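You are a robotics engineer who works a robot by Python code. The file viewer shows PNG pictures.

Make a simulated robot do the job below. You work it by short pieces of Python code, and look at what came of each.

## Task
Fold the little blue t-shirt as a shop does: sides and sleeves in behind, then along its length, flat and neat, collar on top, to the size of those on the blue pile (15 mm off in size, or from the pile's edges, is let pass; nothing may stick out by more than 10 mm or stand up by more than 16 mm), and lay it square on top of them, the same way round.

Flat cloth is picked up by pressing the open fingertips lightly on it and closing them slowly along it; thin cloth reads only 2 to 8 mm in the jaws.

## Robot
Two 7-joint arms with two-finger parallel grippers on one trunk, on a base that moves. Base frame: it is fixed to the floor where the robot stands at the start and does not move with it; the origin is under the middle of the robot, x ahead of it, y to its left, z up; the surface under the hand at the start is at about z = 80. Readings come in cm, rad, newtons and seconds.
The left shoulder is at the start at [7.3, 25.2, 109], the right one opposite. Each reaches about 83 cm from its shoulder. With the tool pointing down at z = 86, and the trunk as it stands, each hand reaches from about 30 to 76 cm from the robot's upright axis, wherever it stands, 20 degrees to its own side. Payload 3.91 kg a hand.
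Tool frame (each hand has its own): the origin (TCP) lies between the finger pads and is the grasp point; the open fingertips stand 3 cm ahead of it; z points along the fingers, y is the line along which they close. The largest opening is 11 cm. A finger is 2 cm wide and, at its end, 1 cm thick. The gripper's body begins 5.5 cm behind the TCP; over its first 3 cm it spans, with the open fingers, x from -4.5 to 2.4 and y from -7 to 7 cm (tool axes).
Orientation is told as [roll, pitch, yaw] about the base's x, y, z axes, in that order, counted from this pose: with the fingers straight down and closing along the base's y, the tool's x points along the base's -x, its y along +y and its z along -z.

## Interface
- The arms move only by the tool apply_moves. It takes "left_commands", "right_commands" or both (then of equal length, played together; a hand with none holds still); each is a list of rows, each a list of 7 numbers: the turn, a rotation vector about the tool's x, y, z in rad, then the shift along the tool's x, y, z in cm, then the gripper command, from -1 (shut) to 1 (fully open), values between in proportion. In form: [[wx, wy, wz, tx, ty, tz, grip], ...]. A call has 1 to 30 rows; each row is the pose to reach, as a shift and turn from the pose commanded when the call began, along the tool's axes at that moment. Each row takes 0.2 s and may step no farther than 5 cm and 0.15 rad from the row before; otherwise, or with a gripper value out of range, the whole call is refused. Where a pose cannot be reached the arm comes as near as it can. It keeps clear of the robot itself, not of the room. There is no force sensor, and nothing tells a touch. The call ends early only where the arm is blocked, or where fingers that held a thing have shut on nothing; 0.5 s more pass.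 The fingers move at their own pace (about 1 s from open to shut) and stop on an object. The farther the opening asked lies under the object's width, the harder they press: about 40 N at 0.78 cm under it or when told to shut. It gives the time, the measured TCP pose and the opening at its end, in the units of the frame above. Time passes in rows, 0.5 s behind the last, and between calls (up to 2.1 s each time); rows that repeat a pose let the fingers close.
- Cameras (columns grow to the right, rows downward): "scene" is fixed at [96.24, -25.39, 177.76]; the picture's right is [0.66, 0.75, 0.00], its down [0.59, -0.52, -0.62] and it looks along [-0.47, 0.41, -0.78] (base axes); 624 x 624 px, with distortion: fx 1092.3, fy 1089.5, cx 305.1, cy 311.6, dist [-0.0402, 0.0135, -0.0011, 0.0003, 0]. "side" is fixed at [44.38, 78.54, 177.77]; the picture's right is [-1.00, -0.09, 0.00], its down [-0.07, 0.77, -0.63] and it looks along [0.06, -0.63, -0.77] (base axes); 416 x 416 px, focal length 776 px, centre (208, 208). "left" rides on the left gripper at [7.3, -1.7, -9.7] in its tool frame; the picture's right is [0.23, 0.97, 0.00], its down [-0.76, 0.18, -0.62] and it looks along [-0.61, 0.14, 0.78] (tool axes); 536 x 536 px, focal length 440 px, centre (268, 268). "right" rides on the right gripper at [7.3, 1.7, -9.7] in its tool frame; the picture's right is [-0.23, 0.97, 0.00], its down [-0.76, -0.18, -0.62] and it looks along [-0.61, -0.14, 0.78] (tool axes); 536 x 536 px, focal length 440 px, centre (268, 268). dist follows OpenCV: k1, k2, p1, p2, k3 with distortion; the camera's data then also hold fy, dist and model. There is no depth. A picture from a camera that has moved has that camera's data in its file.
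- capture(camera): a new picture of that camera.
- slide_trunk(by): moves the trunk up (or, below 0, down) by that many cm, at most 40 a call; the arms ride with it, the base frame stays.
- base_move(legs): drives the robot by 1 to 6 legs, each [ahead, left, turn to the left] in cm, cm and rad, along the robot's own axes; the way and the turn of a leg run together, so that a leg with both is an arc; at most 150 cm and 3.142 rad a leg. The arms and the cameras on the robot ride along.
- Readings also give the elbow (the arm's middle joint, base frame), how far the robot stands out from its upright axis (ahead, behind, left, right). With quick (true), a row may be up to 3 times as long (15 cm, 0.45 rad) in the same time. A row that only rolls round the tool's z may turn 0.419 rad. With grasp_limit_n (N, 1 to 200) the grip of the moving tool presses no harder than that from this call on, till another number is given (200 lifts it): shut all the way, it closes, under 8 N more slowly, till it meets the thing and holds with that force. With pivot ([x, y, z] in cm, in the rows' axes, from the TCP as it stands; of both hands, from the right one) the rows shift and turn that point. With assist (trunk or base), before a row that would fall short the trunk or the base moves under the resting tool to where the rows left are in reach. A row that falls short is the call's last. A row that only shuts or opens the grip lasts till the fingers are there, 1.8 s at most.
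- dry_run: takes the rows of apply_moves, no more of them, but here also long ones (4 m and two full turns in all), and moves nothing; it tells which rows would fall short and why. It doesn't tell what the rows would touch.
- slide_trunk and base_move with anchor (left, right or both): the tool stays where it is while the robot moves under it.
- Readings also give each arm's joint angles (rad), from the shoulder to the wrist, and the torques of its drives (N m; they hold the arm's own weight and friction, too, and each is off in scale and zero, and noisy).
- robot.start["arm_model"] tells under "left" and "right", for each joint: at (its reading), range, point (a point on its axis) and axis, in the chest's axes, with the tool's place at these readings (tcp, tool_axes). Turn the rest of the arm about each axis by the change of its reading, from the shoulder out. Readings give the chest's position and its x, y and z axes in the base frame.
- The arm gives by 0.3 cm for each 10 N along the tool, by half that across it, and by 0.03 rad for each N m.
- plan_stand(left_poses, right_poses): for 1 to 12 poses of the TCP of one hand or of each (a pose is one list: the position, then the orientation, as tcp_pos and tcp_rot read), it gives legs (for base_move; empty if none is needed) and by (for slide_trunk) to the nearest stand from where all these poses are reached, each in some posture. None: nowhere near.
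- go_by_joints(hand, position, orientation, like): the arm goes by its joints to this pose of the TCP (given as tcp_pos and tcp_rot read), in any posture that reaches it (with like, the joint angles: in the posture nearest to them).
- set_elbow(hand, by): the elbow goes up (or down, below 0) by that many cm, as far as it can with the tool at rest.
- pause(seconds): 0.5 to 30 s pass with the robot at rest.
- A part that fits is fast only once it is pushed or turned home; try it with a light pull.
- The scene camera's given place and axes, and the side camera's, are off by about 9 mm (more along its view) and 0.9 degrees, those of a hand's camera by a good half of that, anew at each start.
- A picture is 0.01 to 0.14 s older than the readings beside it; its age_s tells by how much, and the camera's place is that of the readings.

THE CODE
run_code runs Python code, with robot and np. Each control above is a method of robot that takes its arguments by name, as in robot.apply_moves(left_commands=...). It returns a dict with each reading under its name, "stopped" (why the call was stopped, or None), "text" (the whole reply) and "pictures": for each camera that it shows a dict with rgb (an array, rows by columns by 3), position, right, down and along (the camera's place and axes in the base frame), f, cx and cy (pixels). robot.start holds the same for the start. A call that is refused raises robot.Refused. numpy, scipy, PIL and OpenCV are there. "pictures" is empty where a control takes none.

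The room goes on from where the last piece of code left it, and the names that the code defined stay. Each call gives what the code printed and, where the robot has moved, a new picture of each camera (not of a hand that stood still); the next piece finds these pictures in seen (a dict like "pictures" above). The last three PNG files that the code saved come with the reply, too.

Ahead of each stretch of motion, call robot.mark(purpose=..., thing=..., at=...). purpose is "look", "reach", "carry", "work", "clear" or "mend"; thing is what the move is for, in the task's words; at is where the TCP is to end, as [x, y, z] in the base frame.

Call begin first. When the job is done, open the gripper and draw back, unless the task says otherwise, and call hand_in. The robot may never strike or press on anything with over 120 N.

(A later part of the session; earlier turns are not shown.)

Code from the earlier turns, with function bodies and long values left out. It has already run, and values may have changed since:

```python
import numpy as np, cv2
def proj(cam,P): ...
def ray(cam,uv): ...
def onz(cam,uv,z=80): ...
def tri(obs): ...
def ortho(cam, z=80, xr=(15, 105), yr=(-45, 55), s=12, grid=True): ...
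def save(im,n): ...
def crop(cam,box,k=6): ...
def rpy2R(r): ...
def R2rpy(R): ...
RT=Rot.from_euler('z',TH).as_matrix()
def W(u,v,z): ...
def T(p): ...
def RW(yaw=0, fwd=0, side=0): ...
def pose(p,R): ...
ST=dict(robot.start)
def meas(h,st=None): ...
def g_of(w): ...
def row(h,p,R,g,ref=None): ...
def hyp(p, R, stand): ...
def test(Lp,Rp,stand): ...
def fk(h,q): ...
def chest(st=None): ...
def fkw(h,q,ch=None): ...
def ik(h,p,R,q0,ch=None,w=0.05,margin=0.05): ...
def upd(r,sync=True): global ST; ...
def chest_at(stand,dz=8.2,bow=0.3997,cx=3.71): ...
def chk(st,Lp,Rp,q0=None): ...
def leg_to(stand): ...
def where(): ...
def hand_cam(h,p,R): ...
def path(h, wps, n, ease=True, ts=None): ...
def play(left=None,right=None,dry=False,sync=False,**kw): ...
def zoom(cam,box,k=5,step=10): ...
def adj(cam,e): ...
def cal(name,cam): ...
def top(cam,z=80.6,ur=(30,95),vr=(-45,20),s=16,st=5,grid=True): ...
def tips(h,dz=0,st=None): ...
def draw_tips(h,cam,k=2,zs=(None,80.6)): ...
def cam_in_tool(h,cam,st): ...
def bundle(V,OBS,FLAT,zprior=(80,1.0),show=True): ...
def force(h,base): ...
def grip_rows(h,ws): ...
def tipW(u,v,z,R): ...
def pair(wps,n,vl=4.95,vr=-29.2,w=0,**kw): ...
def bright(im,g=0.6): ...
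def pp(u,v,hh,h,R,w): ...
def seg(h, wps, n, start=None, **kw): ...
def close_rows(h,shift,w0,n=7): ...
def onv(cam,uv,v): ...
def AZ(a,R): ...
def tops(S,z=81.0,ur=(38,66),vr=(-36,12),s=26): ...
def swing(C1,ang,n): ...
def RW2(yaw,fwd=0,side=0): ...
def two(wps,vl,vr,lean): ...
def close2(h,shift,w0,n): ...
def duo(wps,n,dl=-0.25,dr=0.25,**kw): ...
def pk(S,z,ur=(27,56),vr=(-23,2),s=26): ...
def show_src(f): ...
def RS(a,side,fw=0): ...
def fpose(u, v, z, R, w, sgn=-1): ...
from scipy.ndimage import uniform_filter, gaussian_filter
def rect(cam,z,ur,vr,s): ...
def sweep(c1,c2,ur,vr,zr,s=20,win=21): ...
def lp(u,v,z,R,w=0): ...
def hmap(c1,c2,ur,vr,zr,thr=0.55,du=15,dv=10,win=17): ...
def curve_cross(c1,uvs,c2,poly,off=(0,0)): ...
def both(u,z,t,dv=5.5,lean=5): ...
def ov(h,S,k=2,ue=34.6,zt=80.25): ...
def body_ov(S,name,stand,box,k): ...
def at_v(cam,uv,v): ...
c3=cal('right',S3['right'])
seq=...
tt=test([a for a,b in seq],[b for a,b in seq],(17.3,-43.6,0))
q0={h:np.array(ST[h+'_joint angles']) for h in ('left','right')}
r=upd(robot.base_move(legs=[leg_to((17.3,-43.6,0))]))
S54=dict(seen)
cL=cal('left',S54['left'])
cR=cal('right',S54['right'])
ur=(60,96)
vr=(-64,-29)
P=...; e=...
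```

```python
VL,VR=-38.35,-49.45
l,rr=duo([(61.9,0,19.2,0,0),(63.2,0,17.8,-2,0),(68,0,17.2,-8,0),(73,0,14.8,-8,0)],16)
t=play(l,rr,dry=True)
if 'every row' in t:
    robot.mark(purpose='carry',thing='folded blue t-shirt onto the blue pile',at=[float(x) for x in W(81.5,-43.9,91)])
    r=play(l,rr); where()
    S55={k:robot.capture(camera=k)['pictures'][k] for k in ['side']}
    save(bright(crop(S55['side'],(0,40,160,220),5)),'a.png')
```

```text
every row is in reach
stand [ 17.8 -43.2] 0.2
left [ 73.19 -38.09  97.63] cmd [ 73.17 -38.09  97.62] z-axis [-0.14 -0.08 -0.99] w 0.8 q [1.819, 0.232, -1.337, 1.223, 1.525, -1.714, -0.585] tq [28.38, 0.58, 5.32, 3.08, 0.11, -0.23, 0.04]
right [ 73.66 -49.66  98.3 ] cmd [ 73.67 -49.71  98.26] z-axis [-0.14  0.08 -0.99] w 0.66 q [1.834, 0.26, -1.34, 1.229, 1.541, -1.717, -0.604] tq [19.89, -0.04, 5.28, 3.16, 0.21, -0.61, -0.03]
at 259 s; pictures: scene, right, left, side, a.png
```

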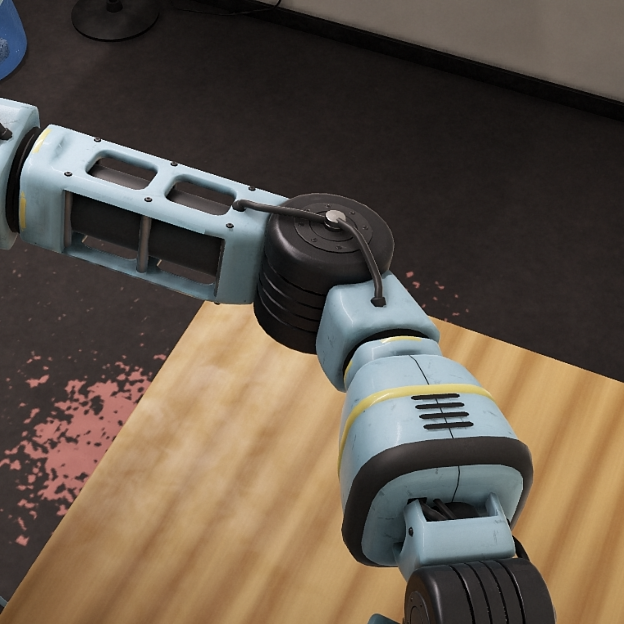

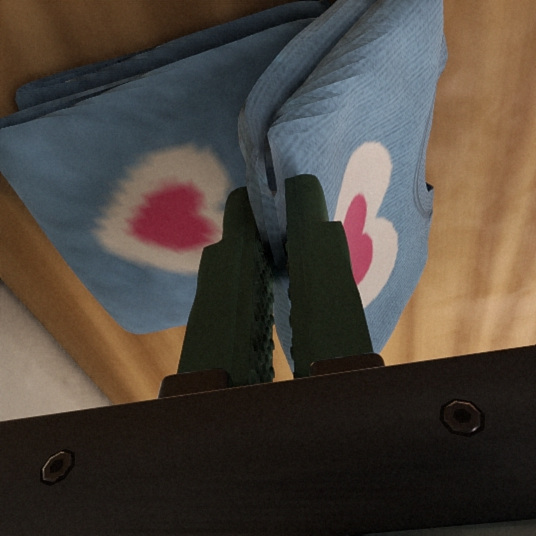

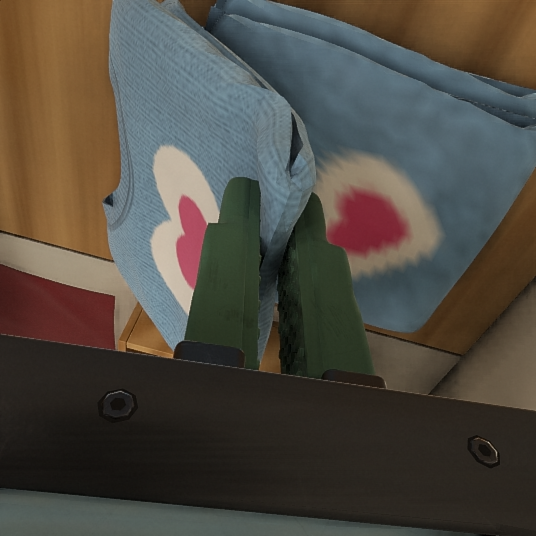

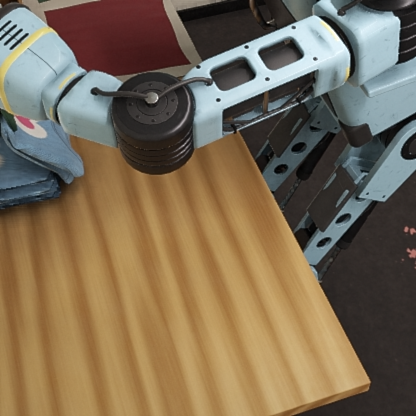

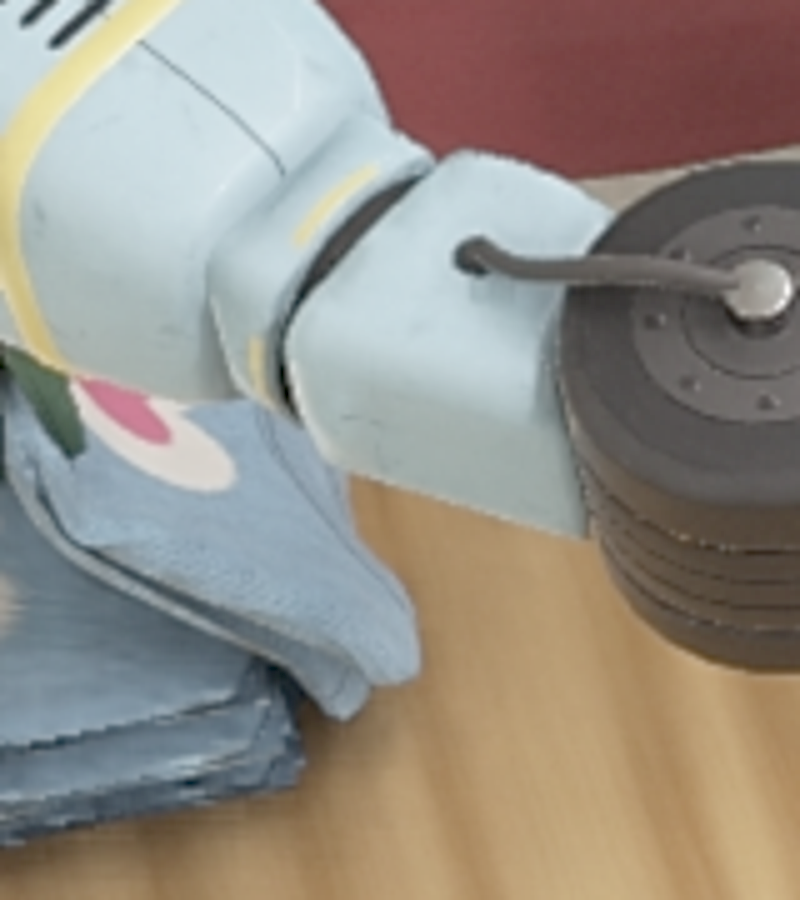

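```python
l,rr=duo([(77.3,0,11.6,-2,0),(80.2,0,8.8,5,0)],9)
t=play(l,rr,dry=True)
if 'every row' in t:
    r=play(l,rr); where()
    S56={k:robot.capture(camera=k)['pictures'][k] for k in ['side','left','right']}
    save(np.hstack([bright(zoom(S54['side'],(0,80,110,220),6)),bright(zoom(S56['side'],(0,80,110,220),6))]),'a.png')
```

```text
every row is in reach
stand [ 17.8 -43.2] 0.2
left [ 79.7  -38.07  91.66] cmd [ 79.69 -38.09  91.64] z-axis [ 0.08 -0.09 -0.99] w 0.8 q [1.77, 0.175, -1.412, 1.051, 1.33, -1.456, -0.717] tq [28.72, 0.97, 4.69, 3.26, -0.05, 0.03, 0.09]
right [ 80.17 -49.74  92.33] cmd [ 80.19 -49.71  92.28] z-axis [ 0.09  0.09 -0.99] w 0.66 q [1.785, 0.208, -1.419, 1.065, 1.347, -1.456, -0.731] tq [20.68, 0.21, 4.39, 3.31, 0.0, -0.36, -0.09]
at 261 s; pictures: scene, right, left, side, a.png
```

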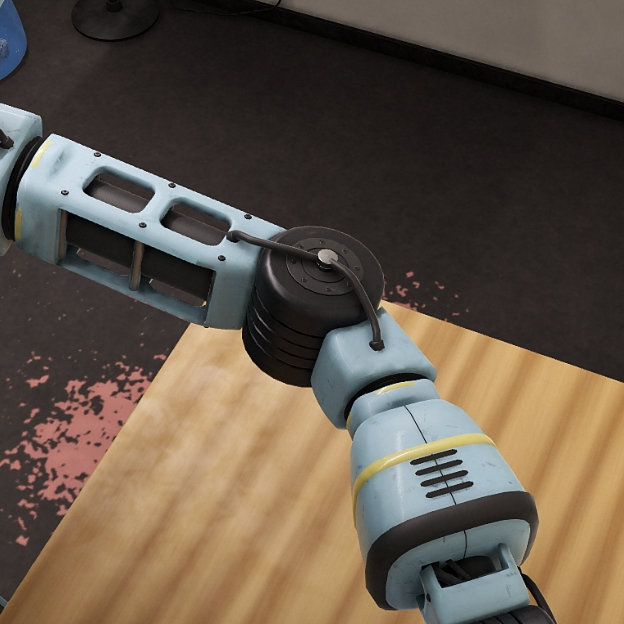

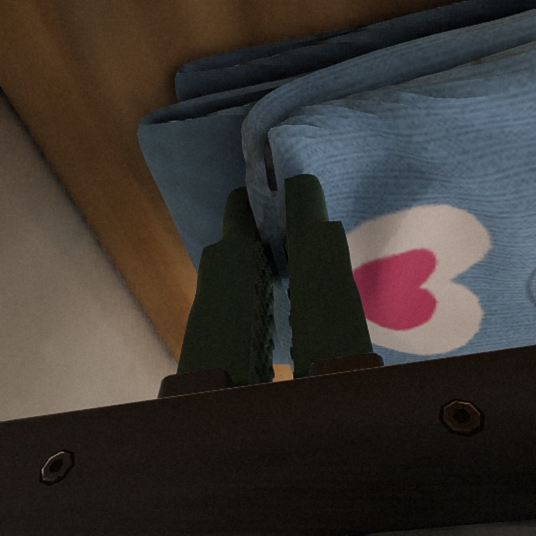

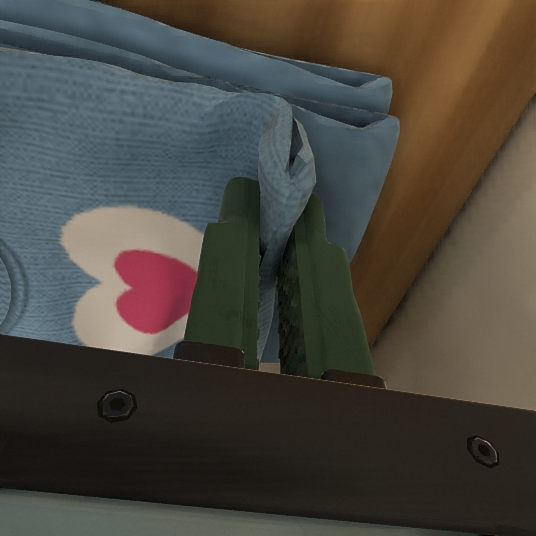

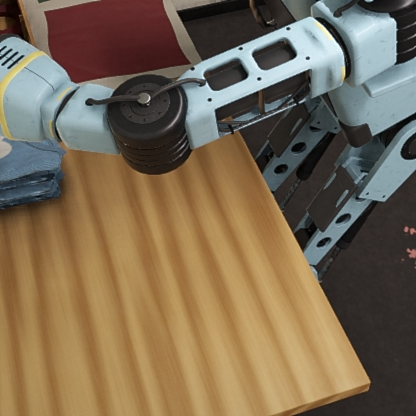

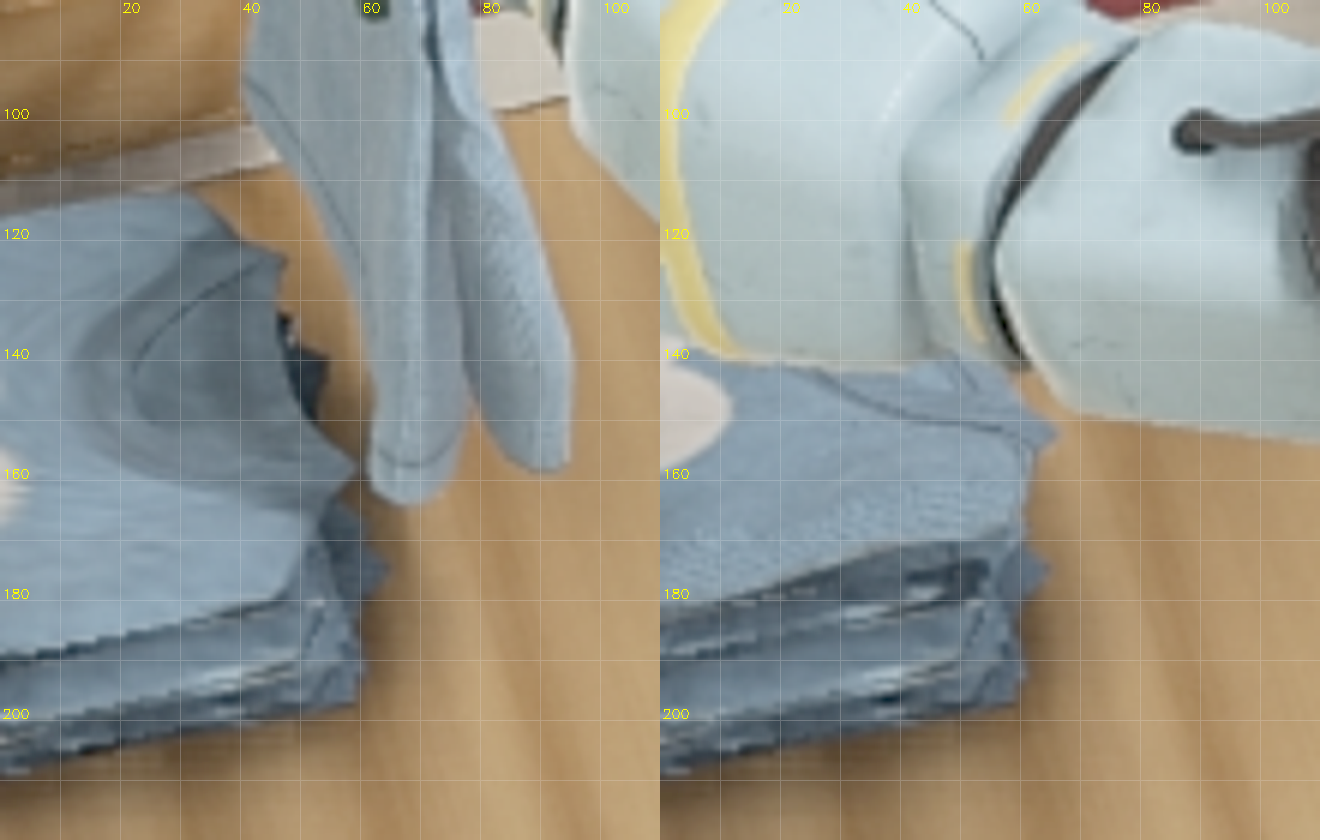

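```python
cd=cal('side',S56['side']); cL=cal('left',S56['left']); cR=cal('right',S56['right'])
print('pile tip',at_v(cd,(59.5,158),-39.2).round(2),'ours',at_v(cd,(66,152),-39.1).round(2))
print('pile shoulder',at_v(cd,(46,179),-35.0).round(2),'ours',at_v(cd,(58,170),-35.4).round(2))
for nm,ob in {'cream notch':[(cL,(102,283)),(cR,(449,280))],'pink notch':[(cL,(133,286)),(cR,(418,287))],'neck':[(cL,(10,290)),(cR,(528,283))]}.items():
    P,e=tri(ob); print(nm,T(P).round(2),np.round(e,2))
ur=(68,92); vr=(-56,-31)
save(bright(np.vstack([np.hstack([top(cL,84.75,ur,vr,24,1),top(cR,85.4,ur,vr,24,1)]),np.hstack([top(cL,86.6,ur,vr,24,1),top(cR,87.25,ur,vr,24,1)])]),0.55),'a.png')
```

```text
pile tip [ 66.41 -39.2   85.44] ours [ 65.2  -39.1   86.54]
pile shoulder [ 69.43 -35.    85.73] ours [ 67.27 -35.4   86.7 ]
cream notch [ 74.53 -43.59  87.79] [0.18 0.18]
pink notch [ 75.75 -43.49  87.89] [0.19 0.19]
neck [ 71.6  -43.57  88.48] [0.39 0.39]
at 261 s; pictures: a.png
```

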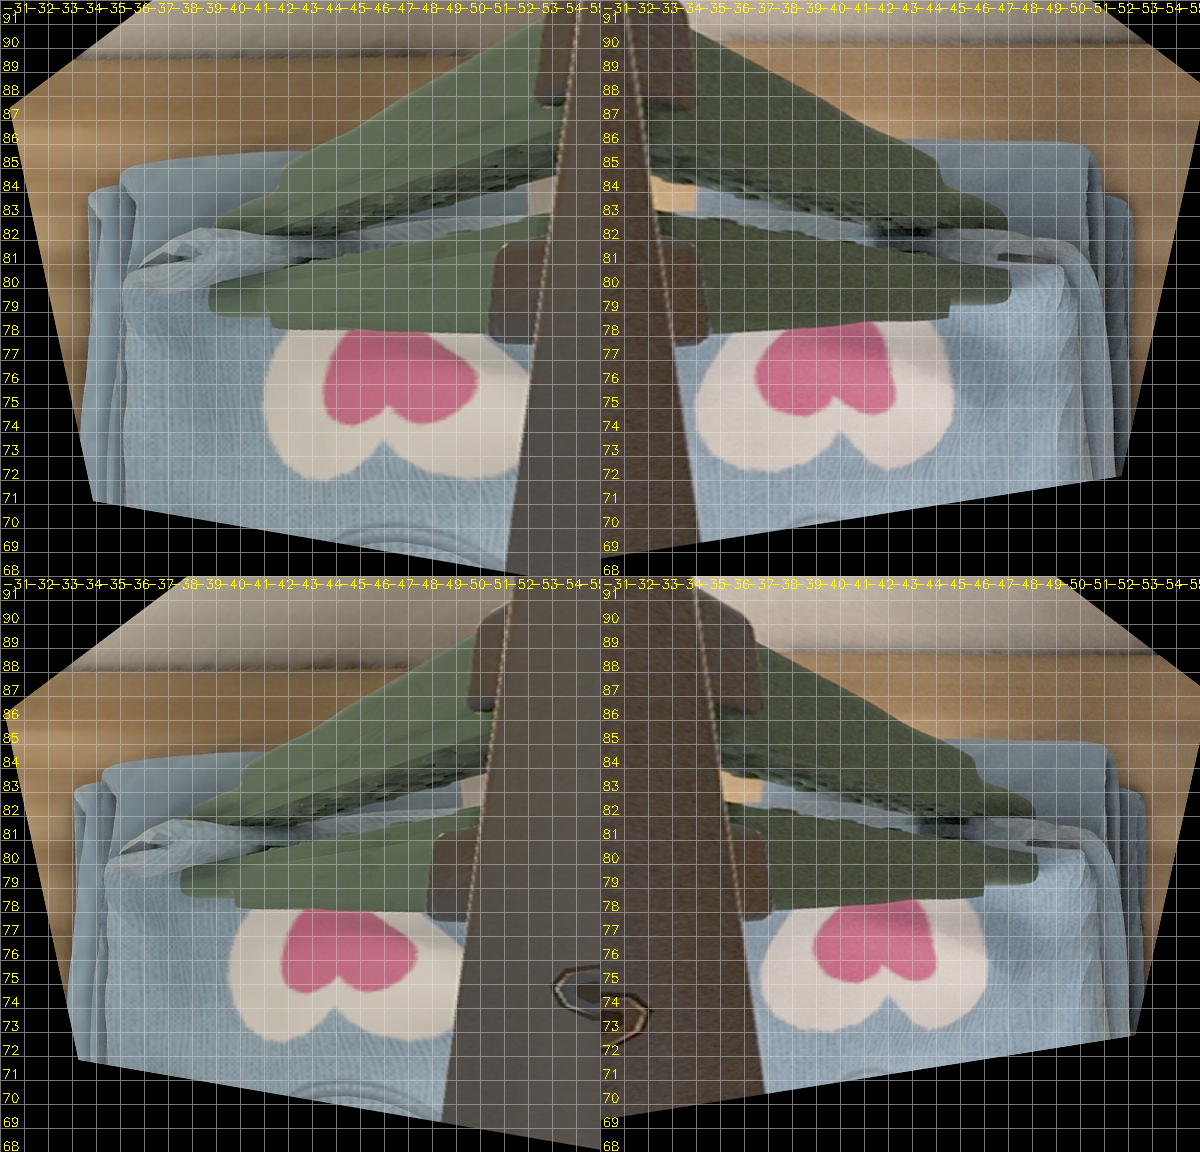

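```python
l,rr=duo([(82.0,-0.45,7.7,7,0)],5)
t=play(l,rr,dry=True)
if 'every row' in t:
    robot.mark(purpose='carry',thing='folded blue t-shirt onto the blue pile',at=[float(x) for x in (l[-1][0]+rr[-1][0])/2])
    r=play(l,rr); where()
    S57={k:robot.capture(camera=k)['pictures'][k] for k in ['side','left','right']}
    save(np.hstack([bright(zoom(S54['side'],(0,80,110,220),6)),bright(zoom(S57['side'],(0,80,110,220),6))]),'a.png')
```

```text
every row is in reach
stand [ 17.8 -43.2] 0.2
left [ 81.36 -38.55  90.59] cmd [ 81.39 -38.54  90.53] z-axis [ 0.12 -0.09 -0.99] w 0.84 q [1.759, 0.131, -1.415, 0.956, 1.3, -1.403, -0.763] tq [28.9, -0.07, 4.49, 2.48, -0.06, 0.22, -0.04]
right [ 81.88 -50.16  91.21] cmd [ 81.89 -50.16  91.17] z-axis [ 0.12  0.08 -0.99] w 0.66 q [1.773, 0.182, -1.421, 0.979, 1.321, -1.41, -0.785] tq [20.73, -0.46, 3.86, 3.43, -0.03, -0.38, -0.11]
at 262 s; pictures: scene, right, left, side, a.png
```

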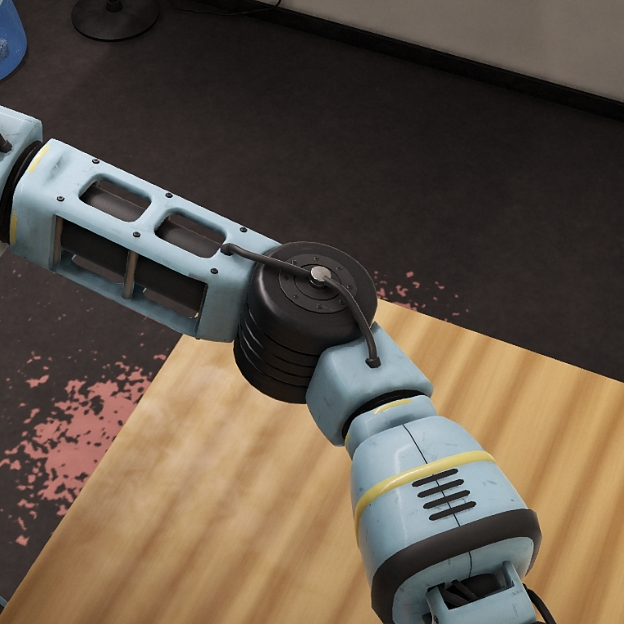

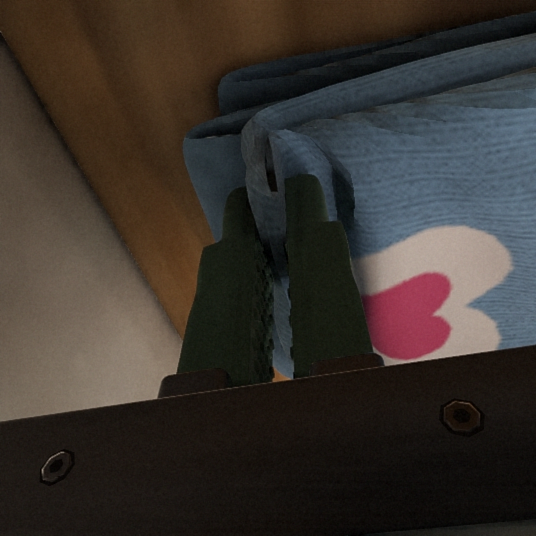

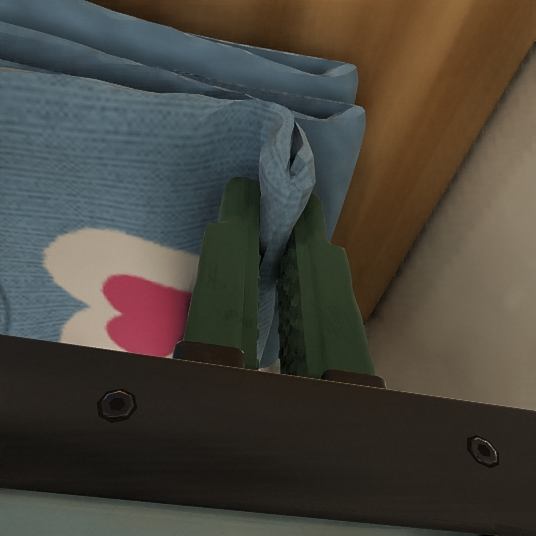

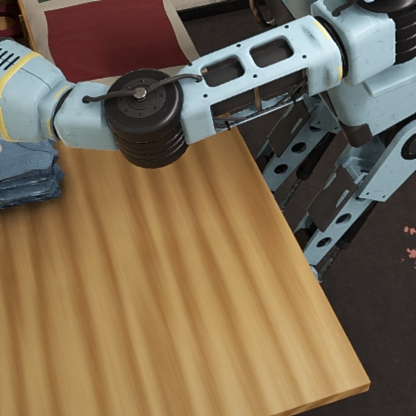

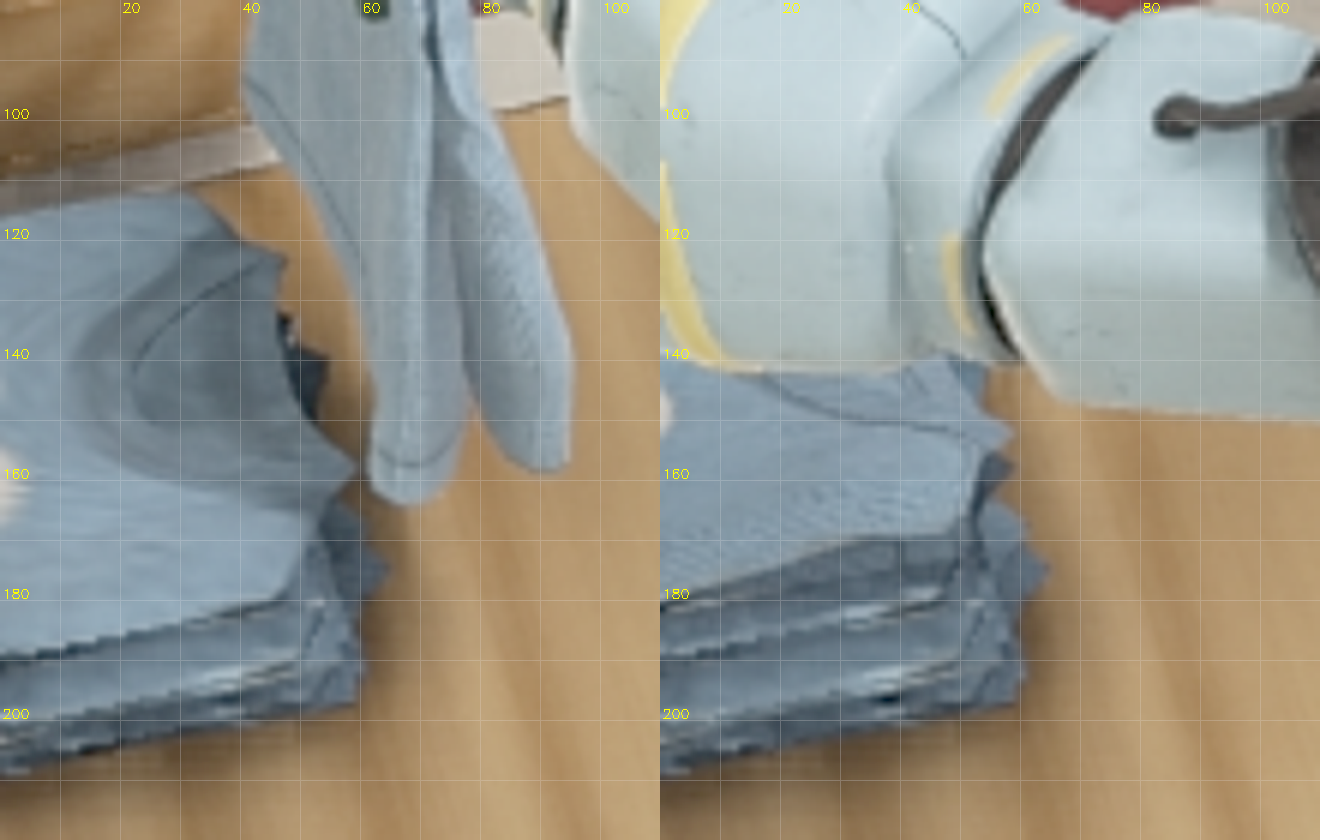

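```python
l,rr=duo([(82.5,-0.45,7.85,8,1.8),(83.7,-0.45,8.3,11,4.2),(84.0,-0.45,11.0,14,4.5),(79.0,-0.45,17,14,4.5)],14,ts=[0.14,0.36,0.62,1],ease=False)
t=play(l,rr,dry=True)
if 'every row' in t:
    robot.mark(purpose='clear',thing='folded blue t-shirt on the pile',at=[float(x) for x in (l[-1][0]+rr[-1][0])/2])
    r=play(l,rr); where()
    S58={k:robot.capture(camera=k)['pictures'][k] for k in ['side','left','right']}
    cL=cal('left',S58['left']); cR=cal('right',S58['right'])
    ur=(63,91); vr=(-56,-31)
    save(bright(np.hstack([top(cL,86.6,ur,vr,24,1),top(cR,87.25,ur,vr,24,1)]),0.55),'a.png')
```

```text
every row is in reach
stand [ 17.8 -43.2] 0.2
left [ 77.96 -38.54  99.84] cmd [ 78.03 -38.54  99.76] z-axis [ 0.24 -0.08 -0.97] w 4.44 q [1.88, 0.274, -1.398, 1.349, 1.281, -1.501, -0.527] tq [27.5, -0.09, 5.83, 1.77, 0.02, 0.08, -0.01]
right [ 78.49 -50.19 100.43] cmd [ 78.53 -50.16 100.4 ] z-axis [ 0.24  0.09 -0.97] w 4.48 q [1.888, 0.332, -1.391, 1.37, 1.3, -1.497, -0.559] tq [20.3, -0.96, 5.61, 2.41, 0.08, -0.39, -0.19]
at 266 s; pictures: scene, right, left, side, a.png
```

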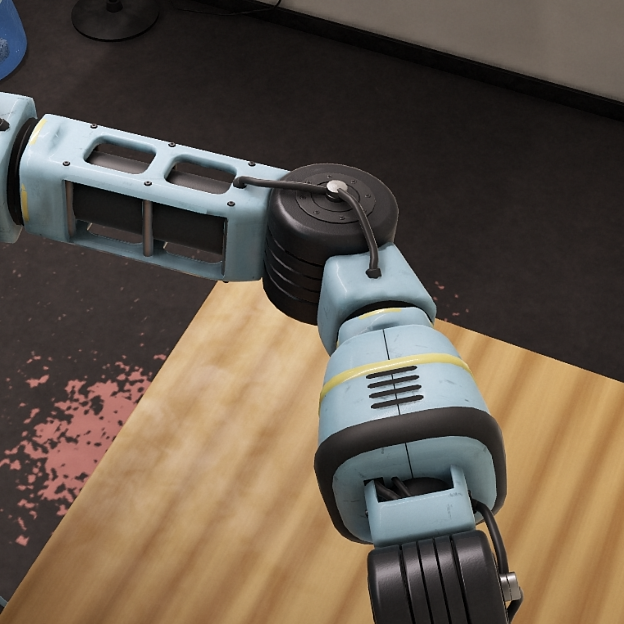

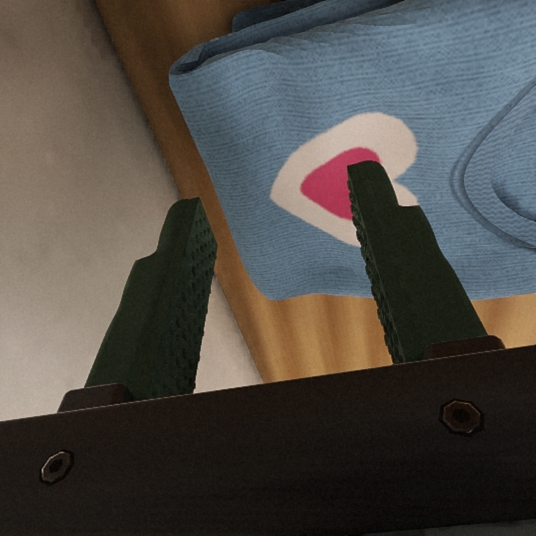

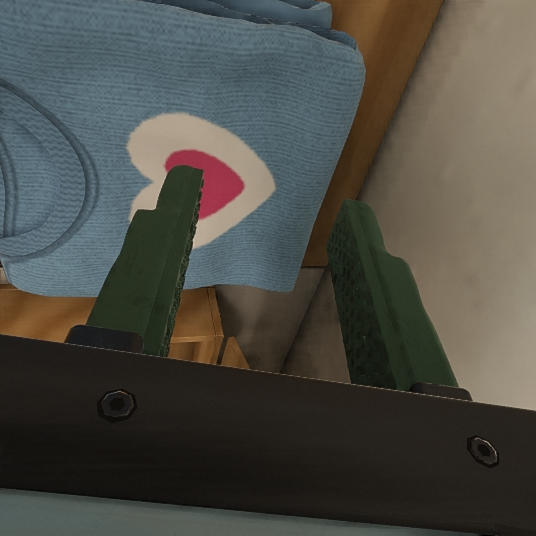

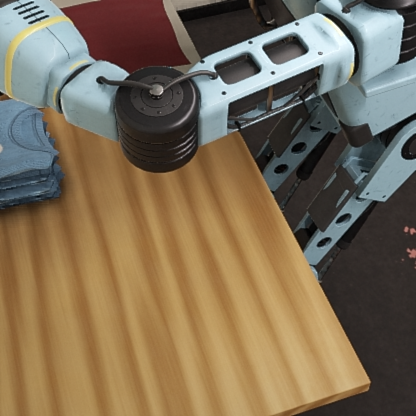

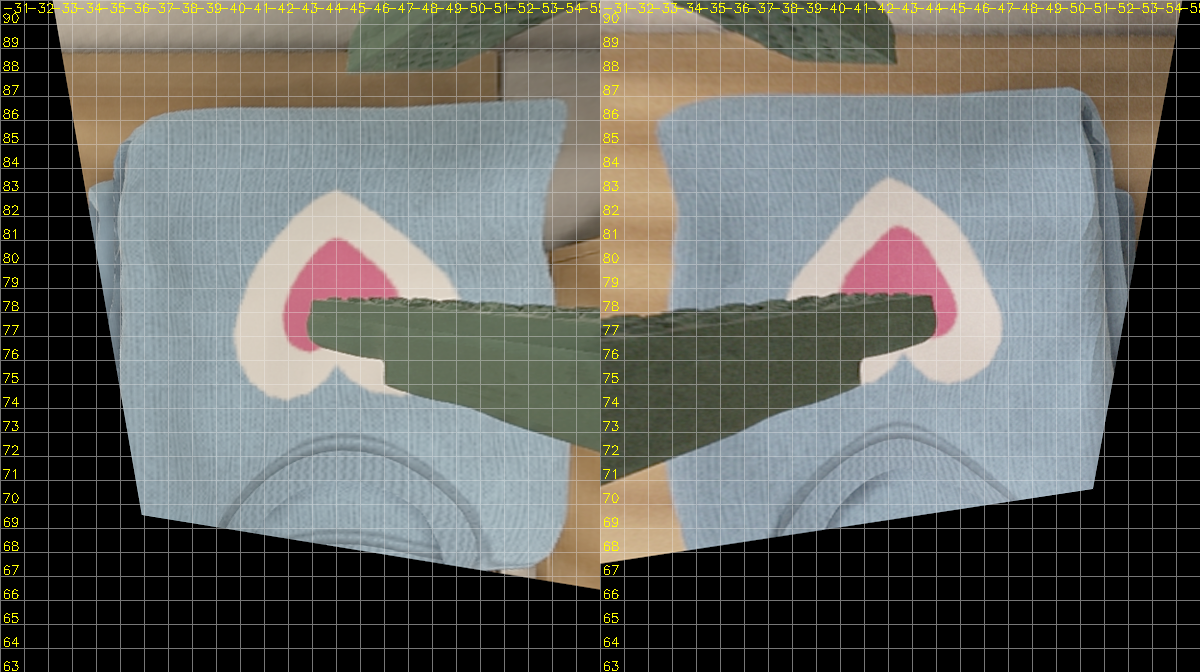

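```python
l=path('left',[pp(69.5,-36.0,21,'left',RW2(-90,22,-3),8)],8)
rr=path('right',[pp(70,-51.8,21,'right',RW2(90,22,3),8)],8)
t=play(l,rr,dry=True)
if 'every row' in t:
    robot.mark(purpose='clear',thing='folded blue t-shirt on the pile',at=[float(x) for x in (l[-1][0]+rr[-1][0])/2])
    r=play(l,rr); where()
    S59={k:robot.capture(camera=k)['pictures'][k] for k in ['side','left','right']}
    cL2=cal('left',S59['left']); cR2=cal('right',S59['right'])
    ur=(63,91); vr=(-56,-31)
    save(bright(np.hstack([top(cL2,87.0,ur,vr,24,1),top(cR2,87.65,ur,vr,24,1)]),0.65),'a.png')
```

```text
every row is in reach
stand [ 17.8 -43.2] 0.2
left [ 68.33 -35.86 103.68] cmd [ 68.38 -35.84 103.64] z-axis [ 0.38 -0.05 -0.93] w 8.01 q [1.932, 0.48, -1.4, 1.913, 1.213, -1.611, -0.192] tq [23.8, 1.02, 5.93, 0.36, -0.15, 0.03, -0.05]
right [ 68.86 -51.99 104.29] cmd [ 68.88 -51.96 104.28] z-axis [ 0.37  0.06 -0.93] w 7.98 q [1.944, 0.52, -1.393, 1.915, 1.234, -1.602, -0.22] tq [16.98, -0.86, 6.0, 1.66, -0.11, -0.45, -0.09]
at 268 s; pictures: scene, right, left, side, a.png
```

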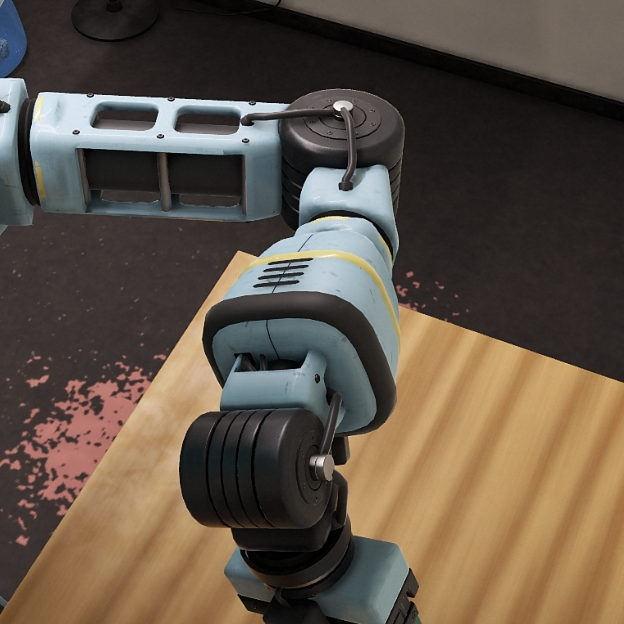

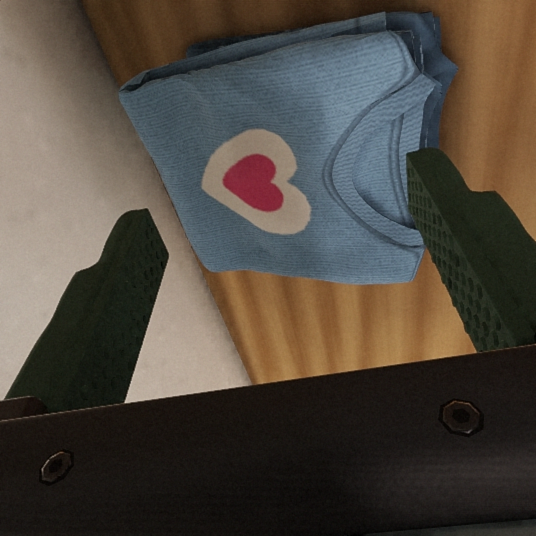

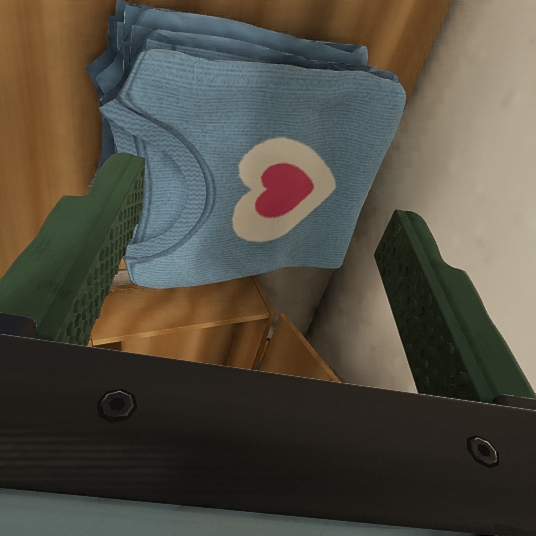

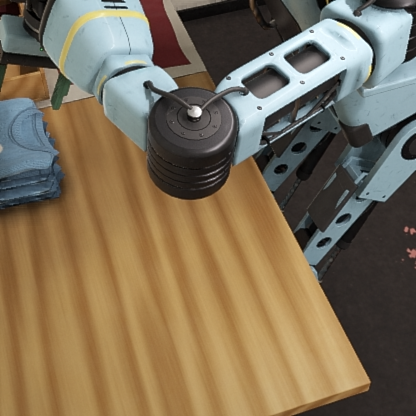

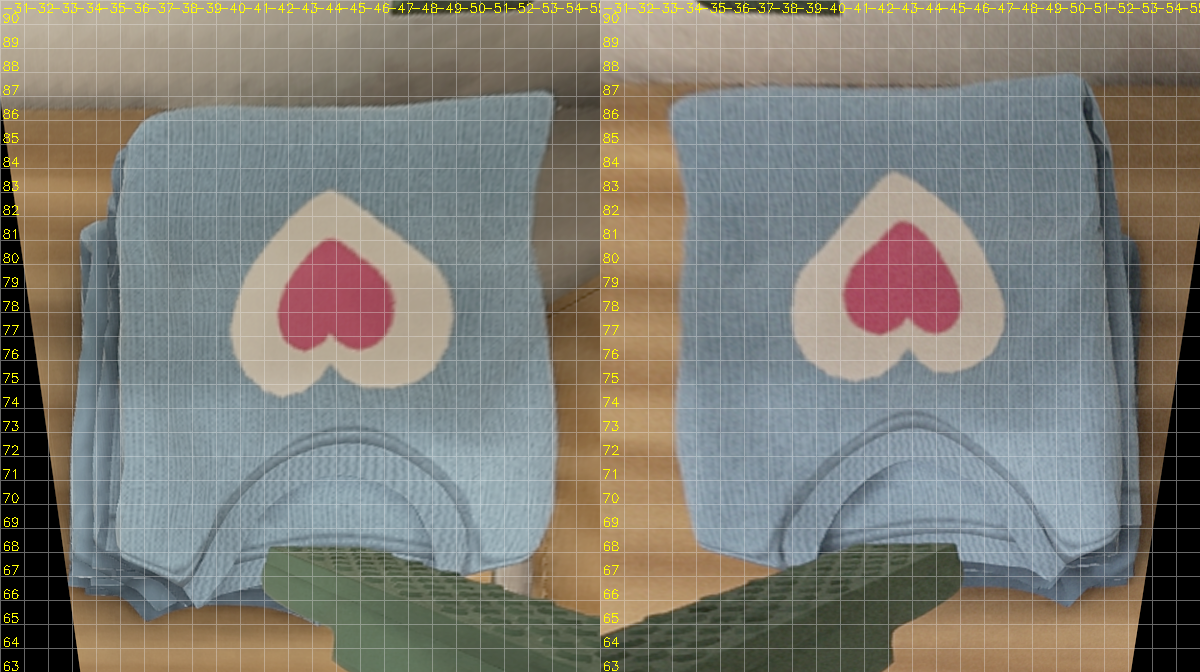

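```python
def sweep2(cams,ur,vr,zr,s=16,win=19):
    sc=[]
    for z in zr:
        ims=[]
        for c in cams:
            a,us,vs=rect(c,z,ur,vr,s); ok=(a.sum(2)>20)&~((a[...,1]>a[...,2]+2)&(a[...,1]>a[...,0]+2))
            a=np.log(a.mean(2)+5); a=gaussian_filter(a,0.8)-gaussian_filter(a,3); ims.append((a,ok))
        (a,o1),(b,o2)=ims; ok=o1&o2; a=a*ok; b=b*ok
        sc.append(uniform_filter(a*b,win)/np.sqrt(uniform_filter(a*a,win)*uniform_filter(b*b,win)+1e-12)*ok)
    sc=np.array(sc); return zr[sc.argmax(0)],sc.max(0),us,vs
def pm(Z,C,us,vs,thr=0.5,st=16):
    print('      '+' '.join('%5.1f'%v for v in vs[8::st]))
    for i in range(8,len(us),st):
        out=[]
        for j in range(8,len(vs),st):
            z=Z[i-5:i+6,j-5:j+6][C[i-5:i+6,j-5:j+6]>thr]
            out.append('%5.1f'%np.median(z) if len(z)>30 else '    .')
        print('%5.1f '%us[i]+' '.join(out))
print('left'); HL=sweep2([cL,cL2],(67,88),(-54,-34),np.arange(85.3,89.5,0.05)); pm(*HL)
print('right'); HR=sweep2([cR,cR2],(67,88),(-54,-34),np.arange(86,90.2,0.05)); pm(*HR)
```

```text
left
      -34.5 -35.5 -36.5 -37.5 -38.5 -39.5 -40.5 -41.5 -42.5 -43.5 -44.5 -45.5 -46.5 -47.5 -48.5 -49.5 -50.5 -51.5 -52.5 -53.5
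 87.5  88.3  88.4  88.4  88.3  88.4  88.3  88.4  88.3  88.5  89.4  86.7     .     .     .     .     .  89.5  89.4     .  89.4
 86.5     .     .  87.2  87.5  87.6  87.6  87.6  87.6  87.6  87.6  87.6  87.6  87.7  87.7  87.9  87.9     .  88.3  88.3  87.9
 85.5  88.2  86.3  87.4  87.6  87.7  87.8  87.7  87.7  87.6  87.6  87.6  87.6  87.7  87.8  87.9  88.0  88.1  88.3  88.3  87.9
 84.5  88.2  86.6  85.9  88.2  88.2  88.1  88.0  87.9  88.0  88.0  88.0  88.1  88.1  88.1  88.1  88.2  88.3  88.4  88.3  88.0
 83.5  86.4  87.3  86.8  88.3  88.1  87.9  87.7  87.7  87.6  87.7  87.8  87.9  88.0  88.0  87.9  88.0  88.1  88.2  88.2  87.8
 82.5  87.4  88.4  87.9  88.0  87.6  87.5  87.3  87.2  87.2  87.2  87.3  87.4  87.5  87.5  87.6  87.5  87.7  87.7  87.8  87.4
 81.5     .  89.1  87.7  87.6  87.3  87.2  87.1  87.1  87.1  87.1  87.2  87.3  87.4  87.4  87.5  87.4  87.4  87.4  87.5  87.1
 80.5     .  87.2  86.9  87.6  87.2  87.1  87.1  87.1  87.1  87.1  87.2  87.2  87.4  87.5  87.6  87.6  87.6  87.8  87.7  86.5
 79.5     .     .  86.9  87.8  87.4  87.2  87.3  87.2  87.3  87.2  87.3  87.3  87.5  87.7  87.8  87.9  88.8  88.1  88.0  86.7
 78.5     .     .  87.2  87.9  87.6  87.6  87.5  87.4  87.3  86.3     .     .     .     .     .     .     .  88.2  88.1  87.2
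 77.5     .     .  87.3  88.1  87.8  87.7  87.5  87.4  87.3     .     .     .     .     .     .     .     .     .     .     .
 76.5     .     .  88.1  88.1  87.9  87.5  87.6  87.5  87.3  87.1     .     .     .     .     .     .     .     .     .     .
 75.5     .  89.2  88.1  88.0  87.7  87.5  87.6  87.6  87.3  87.1  87.1  87.7     .     .     .     .     .     .     .     .
 74.5     .  88.4  87.8  88.0  87.6  87.6  87.6  87.5  87.2  87.1  87.2  87.3  87.6     .     .     .     .     .     .     .
 73.5     .  88.4  86.1  88.0  87.6  87.6  87.5  87.4  87.2  87.2  87.4  87.7  87.8  88.1  88.1     .     .     .     .     .
 72.5     .     .  85.9  88.1  87.7  87.6  87.5  87.3  87.1  87.2  87.4  87.7  87.9  88.0  88.2  88.2  88.1  89.1  88.8  87.9
 71.5     .     .     .  88.2  87.8  87.6  87.3  87.1  87.1  87.1  87.3  87.6  87.8  87.9  88.0  88.2  88.3  88.2  88.2  87.9
 70.5     .     .     .  88.1  87.9  87.4  87.2  87.1  87.0  87.0  86.6  86.7  87.5  87.5  87.9  88.0  88.2  88.2  88.2  87.9
 69.5     .     .     .     .     .     .     .  86.9  86.9  86.5  86.4  86.4  86.6  87.4  87.4  87.6  87.9  88.0  87.9  87.7
 68.5     .     .     .     .     .     .     .     .  86.1  86.3  86.4  86.4  86.5  86.6  86.8  87.3  87.4  87.2  87.5  87.6
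 67.5     .     .     .     .     .     .     .     .     .     .     .     .     .     .  86.6  86.4  86.2     .     .     .
right
      -34.5 -35.5 -36.5 -37.5 -38.5 -39.5 -40.5 -41.5 -42.5 -43.5 -44.5 -45.5 -46.5 -47.5 -48.5 -49.5 -50.5 -51.5 -52.5 -53.5
 87.5  86.8     .  87.1     .  87.2     .     .     .     .     .     .     .     .     .     .     .     .     .  87.7     .
 86.5     .     .     .     .     .  88.9  88.8  88.8  88.7  88.7  88.8  88.9  88.9  89.2  89.4  89.5  89.6  89.7  87.8     .
 85.5     .     .     .     .     .     .     .  88.8     .  88.8  88.9  88.9  88.9  89.3  89.4  89.6  89.6  88.8  88.5     .
 84.5     .     .     .  88.7     .     .     .     .     .     .     .     .     .     .     .     .  86.4  88.8  88.4     .
 83.5     .     .     .     .     .     .     .     .     .  88.6  88.5     .     .     .     .     .  86.3  87.3  88.8  89.1
 82.5     .     .     .     .     .     .     .     .  88.6  88.8  88.5  88.4  88.5     .     .     .     .  88.1  89.7  90.1
 81.5     .     .     .     .     .     .     .  88.5  88.7  88.6  88.3  88.4  88.4  88.6     .     .     .  86.1  90.2  90.2
 80.5  87.1     .     .     .     .     .     .  88.8  88.7  88.6  88.3  88.3  88.5  88.7     .     .     .  86.1  87.3  89.8
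 79.5  86.7     .     .     .     .     .  88.9  88.9  88.9  88.7  88.9  88.4  88.4  88.7  88.9     .     .  86.0  88.8  90.2
 78.5  89.4     .     .     .     .     .     .     .     .     .     .     .  88.1  88.7  88.8     .     .  86.0  88.7  88.4
 77.5  86.8     .     .  87.5  87.1  88.1  89.2  88.4     .     .     .     .  88.3  88.6  88.8  89.1     .  86.2  89.7  89.9
 76.5     .  86.4     .     .     .     .     .  87.4     .     .     .  88.1  88.4  88.9  89.1  89.6     .  89.1  89.7     .
 75.5     .     .     .     .     .     .     .     .     .  88.2  88.1  88.3  88.7  88.9  89.0  87.5     .  86.8  89.8     .
 74.5     .  89.7  89.8     .     .     .     .     .     .  88.2     .  88.5  88.7  88.9     .     .  87.5  89.0  88.1     .
 73.5     .     .  88.7     .     .     .     .     .  88.2  88.3  88.5  88.7  88.8     .     .     .     .  89.0     .     .
 72.5  87.9     .     .     .     .     .     .  88.2  88.2  88.3  88.5  88.6  88.7  88.8     .     .     .  89.1     .     .
 71.5     .     .     .     .     .     .  88.2  88.2  88.1  88.1     .     .  88.7  88.7  88.7     .     .     .     .     .
 70.5  88.0  88.3  88.6     .     .  88.2  88.4  88.1  88.1  88.1  86.9  86.5     .     .     .     .     .     .     .     .
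 69.5  88.0  88.5     .     .     .     .  86.0  87.2  87.3  87.3  87.2  86.9     .     .     .     .     .     .     .     .
 68.5     .  89.9  86.6     .     .     .     .     .     .     .     .     .     .     .     .     .     .     .     .     .
 67.5     .     .     .     .     .     .     .     .     .     .     .     .     .     .     .     .     .     .     .     .
at 268 s; pictures: none, as the robot has not moved
```

```python
print('pile left'); H0=sweep2([cal('left',S54['left']),cal('left',S55['left'])],(74,88),(-54,-34),np.arange(82.5,87.5,0.05),win=31); pm(*H0,thr=0.6)
print('pile right'); H1=sweep2([cal('right',S54['right']),cal('right',S55['right'])],(74,88),(-54,-34),np.arange(83,88,0.05),win=31); pm(*H1,thr=0.6)
save(bright(crop(S59['left'],(70,0,420,300),3),0.7),'a.png')
save(bright(crop(S59['right'],(100,0,470,300),3),0.7),'b.png')
save(bright(zoom(S59['side'],(0,85,90,220),8),0.7),'c.png')
```

```text
pile left
Traceback (most recent call last):
  File "code155", line 1, in <module>
    print('pile left'); H0=sweep2([cal('left',S54['left']),cal('left',S55['left'])],(74,88),(-54,-34),np.arange(82.5,87.5,0.05),win=31); pm(*H0,thr=0.6)
                                                                      ~~~^^^^^^^^
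KeyError: 'left'
at 268 s; pictures: none, as the robot has not moved
```

```python
def heart_pts(cam):
    im=cam['rgb'].astype(float); m=((im[...,0]>1.9*im[...,1])&(im[...,2]>1.15*im[...,1])&(im[...,0]>70)).astype(np.uint8)
    n,lab,st,ce=cv2.connectedComponentsWithStats(m)
    c=[i for i in range(1,n) if 1200<st[i,4]<9000 and st[i,0]>3]
    i=max(c,key=lambda i:st[i,4]); return ce[i],st[i]
for nm,S in (('pile',S54),('ours',S59)):
    a,sa=heart_pts(S['left']); b,sb=heart_pts(S['right'])
    P,e=tri([(cal('left',S['left']),a),(cal('right',S['right']),b)]); print(nm,a.round(),b.round(),T(P).round(2),np.round(e,2))
save(bright(crop(S59['left'],(70,0,420,300),3),0.7),'a.png')
save(bright(crop(S59['right'],(100,0,470,300),3),0.7),'b.png')
save(bright(zoom(S59['side'],(0,85,90,220),8),0.7),'c.png')
```

```text
pile [448. 178.] [ 79. 162.] [ 78.57 -44.05  85.84] [0.48 0.48]
ours [282. 190.] [254. 183.] [ 78.24 -44.22  88.11] [0.48 0.48]
at 268 s; pictures: a.png, b.png, c.png
```

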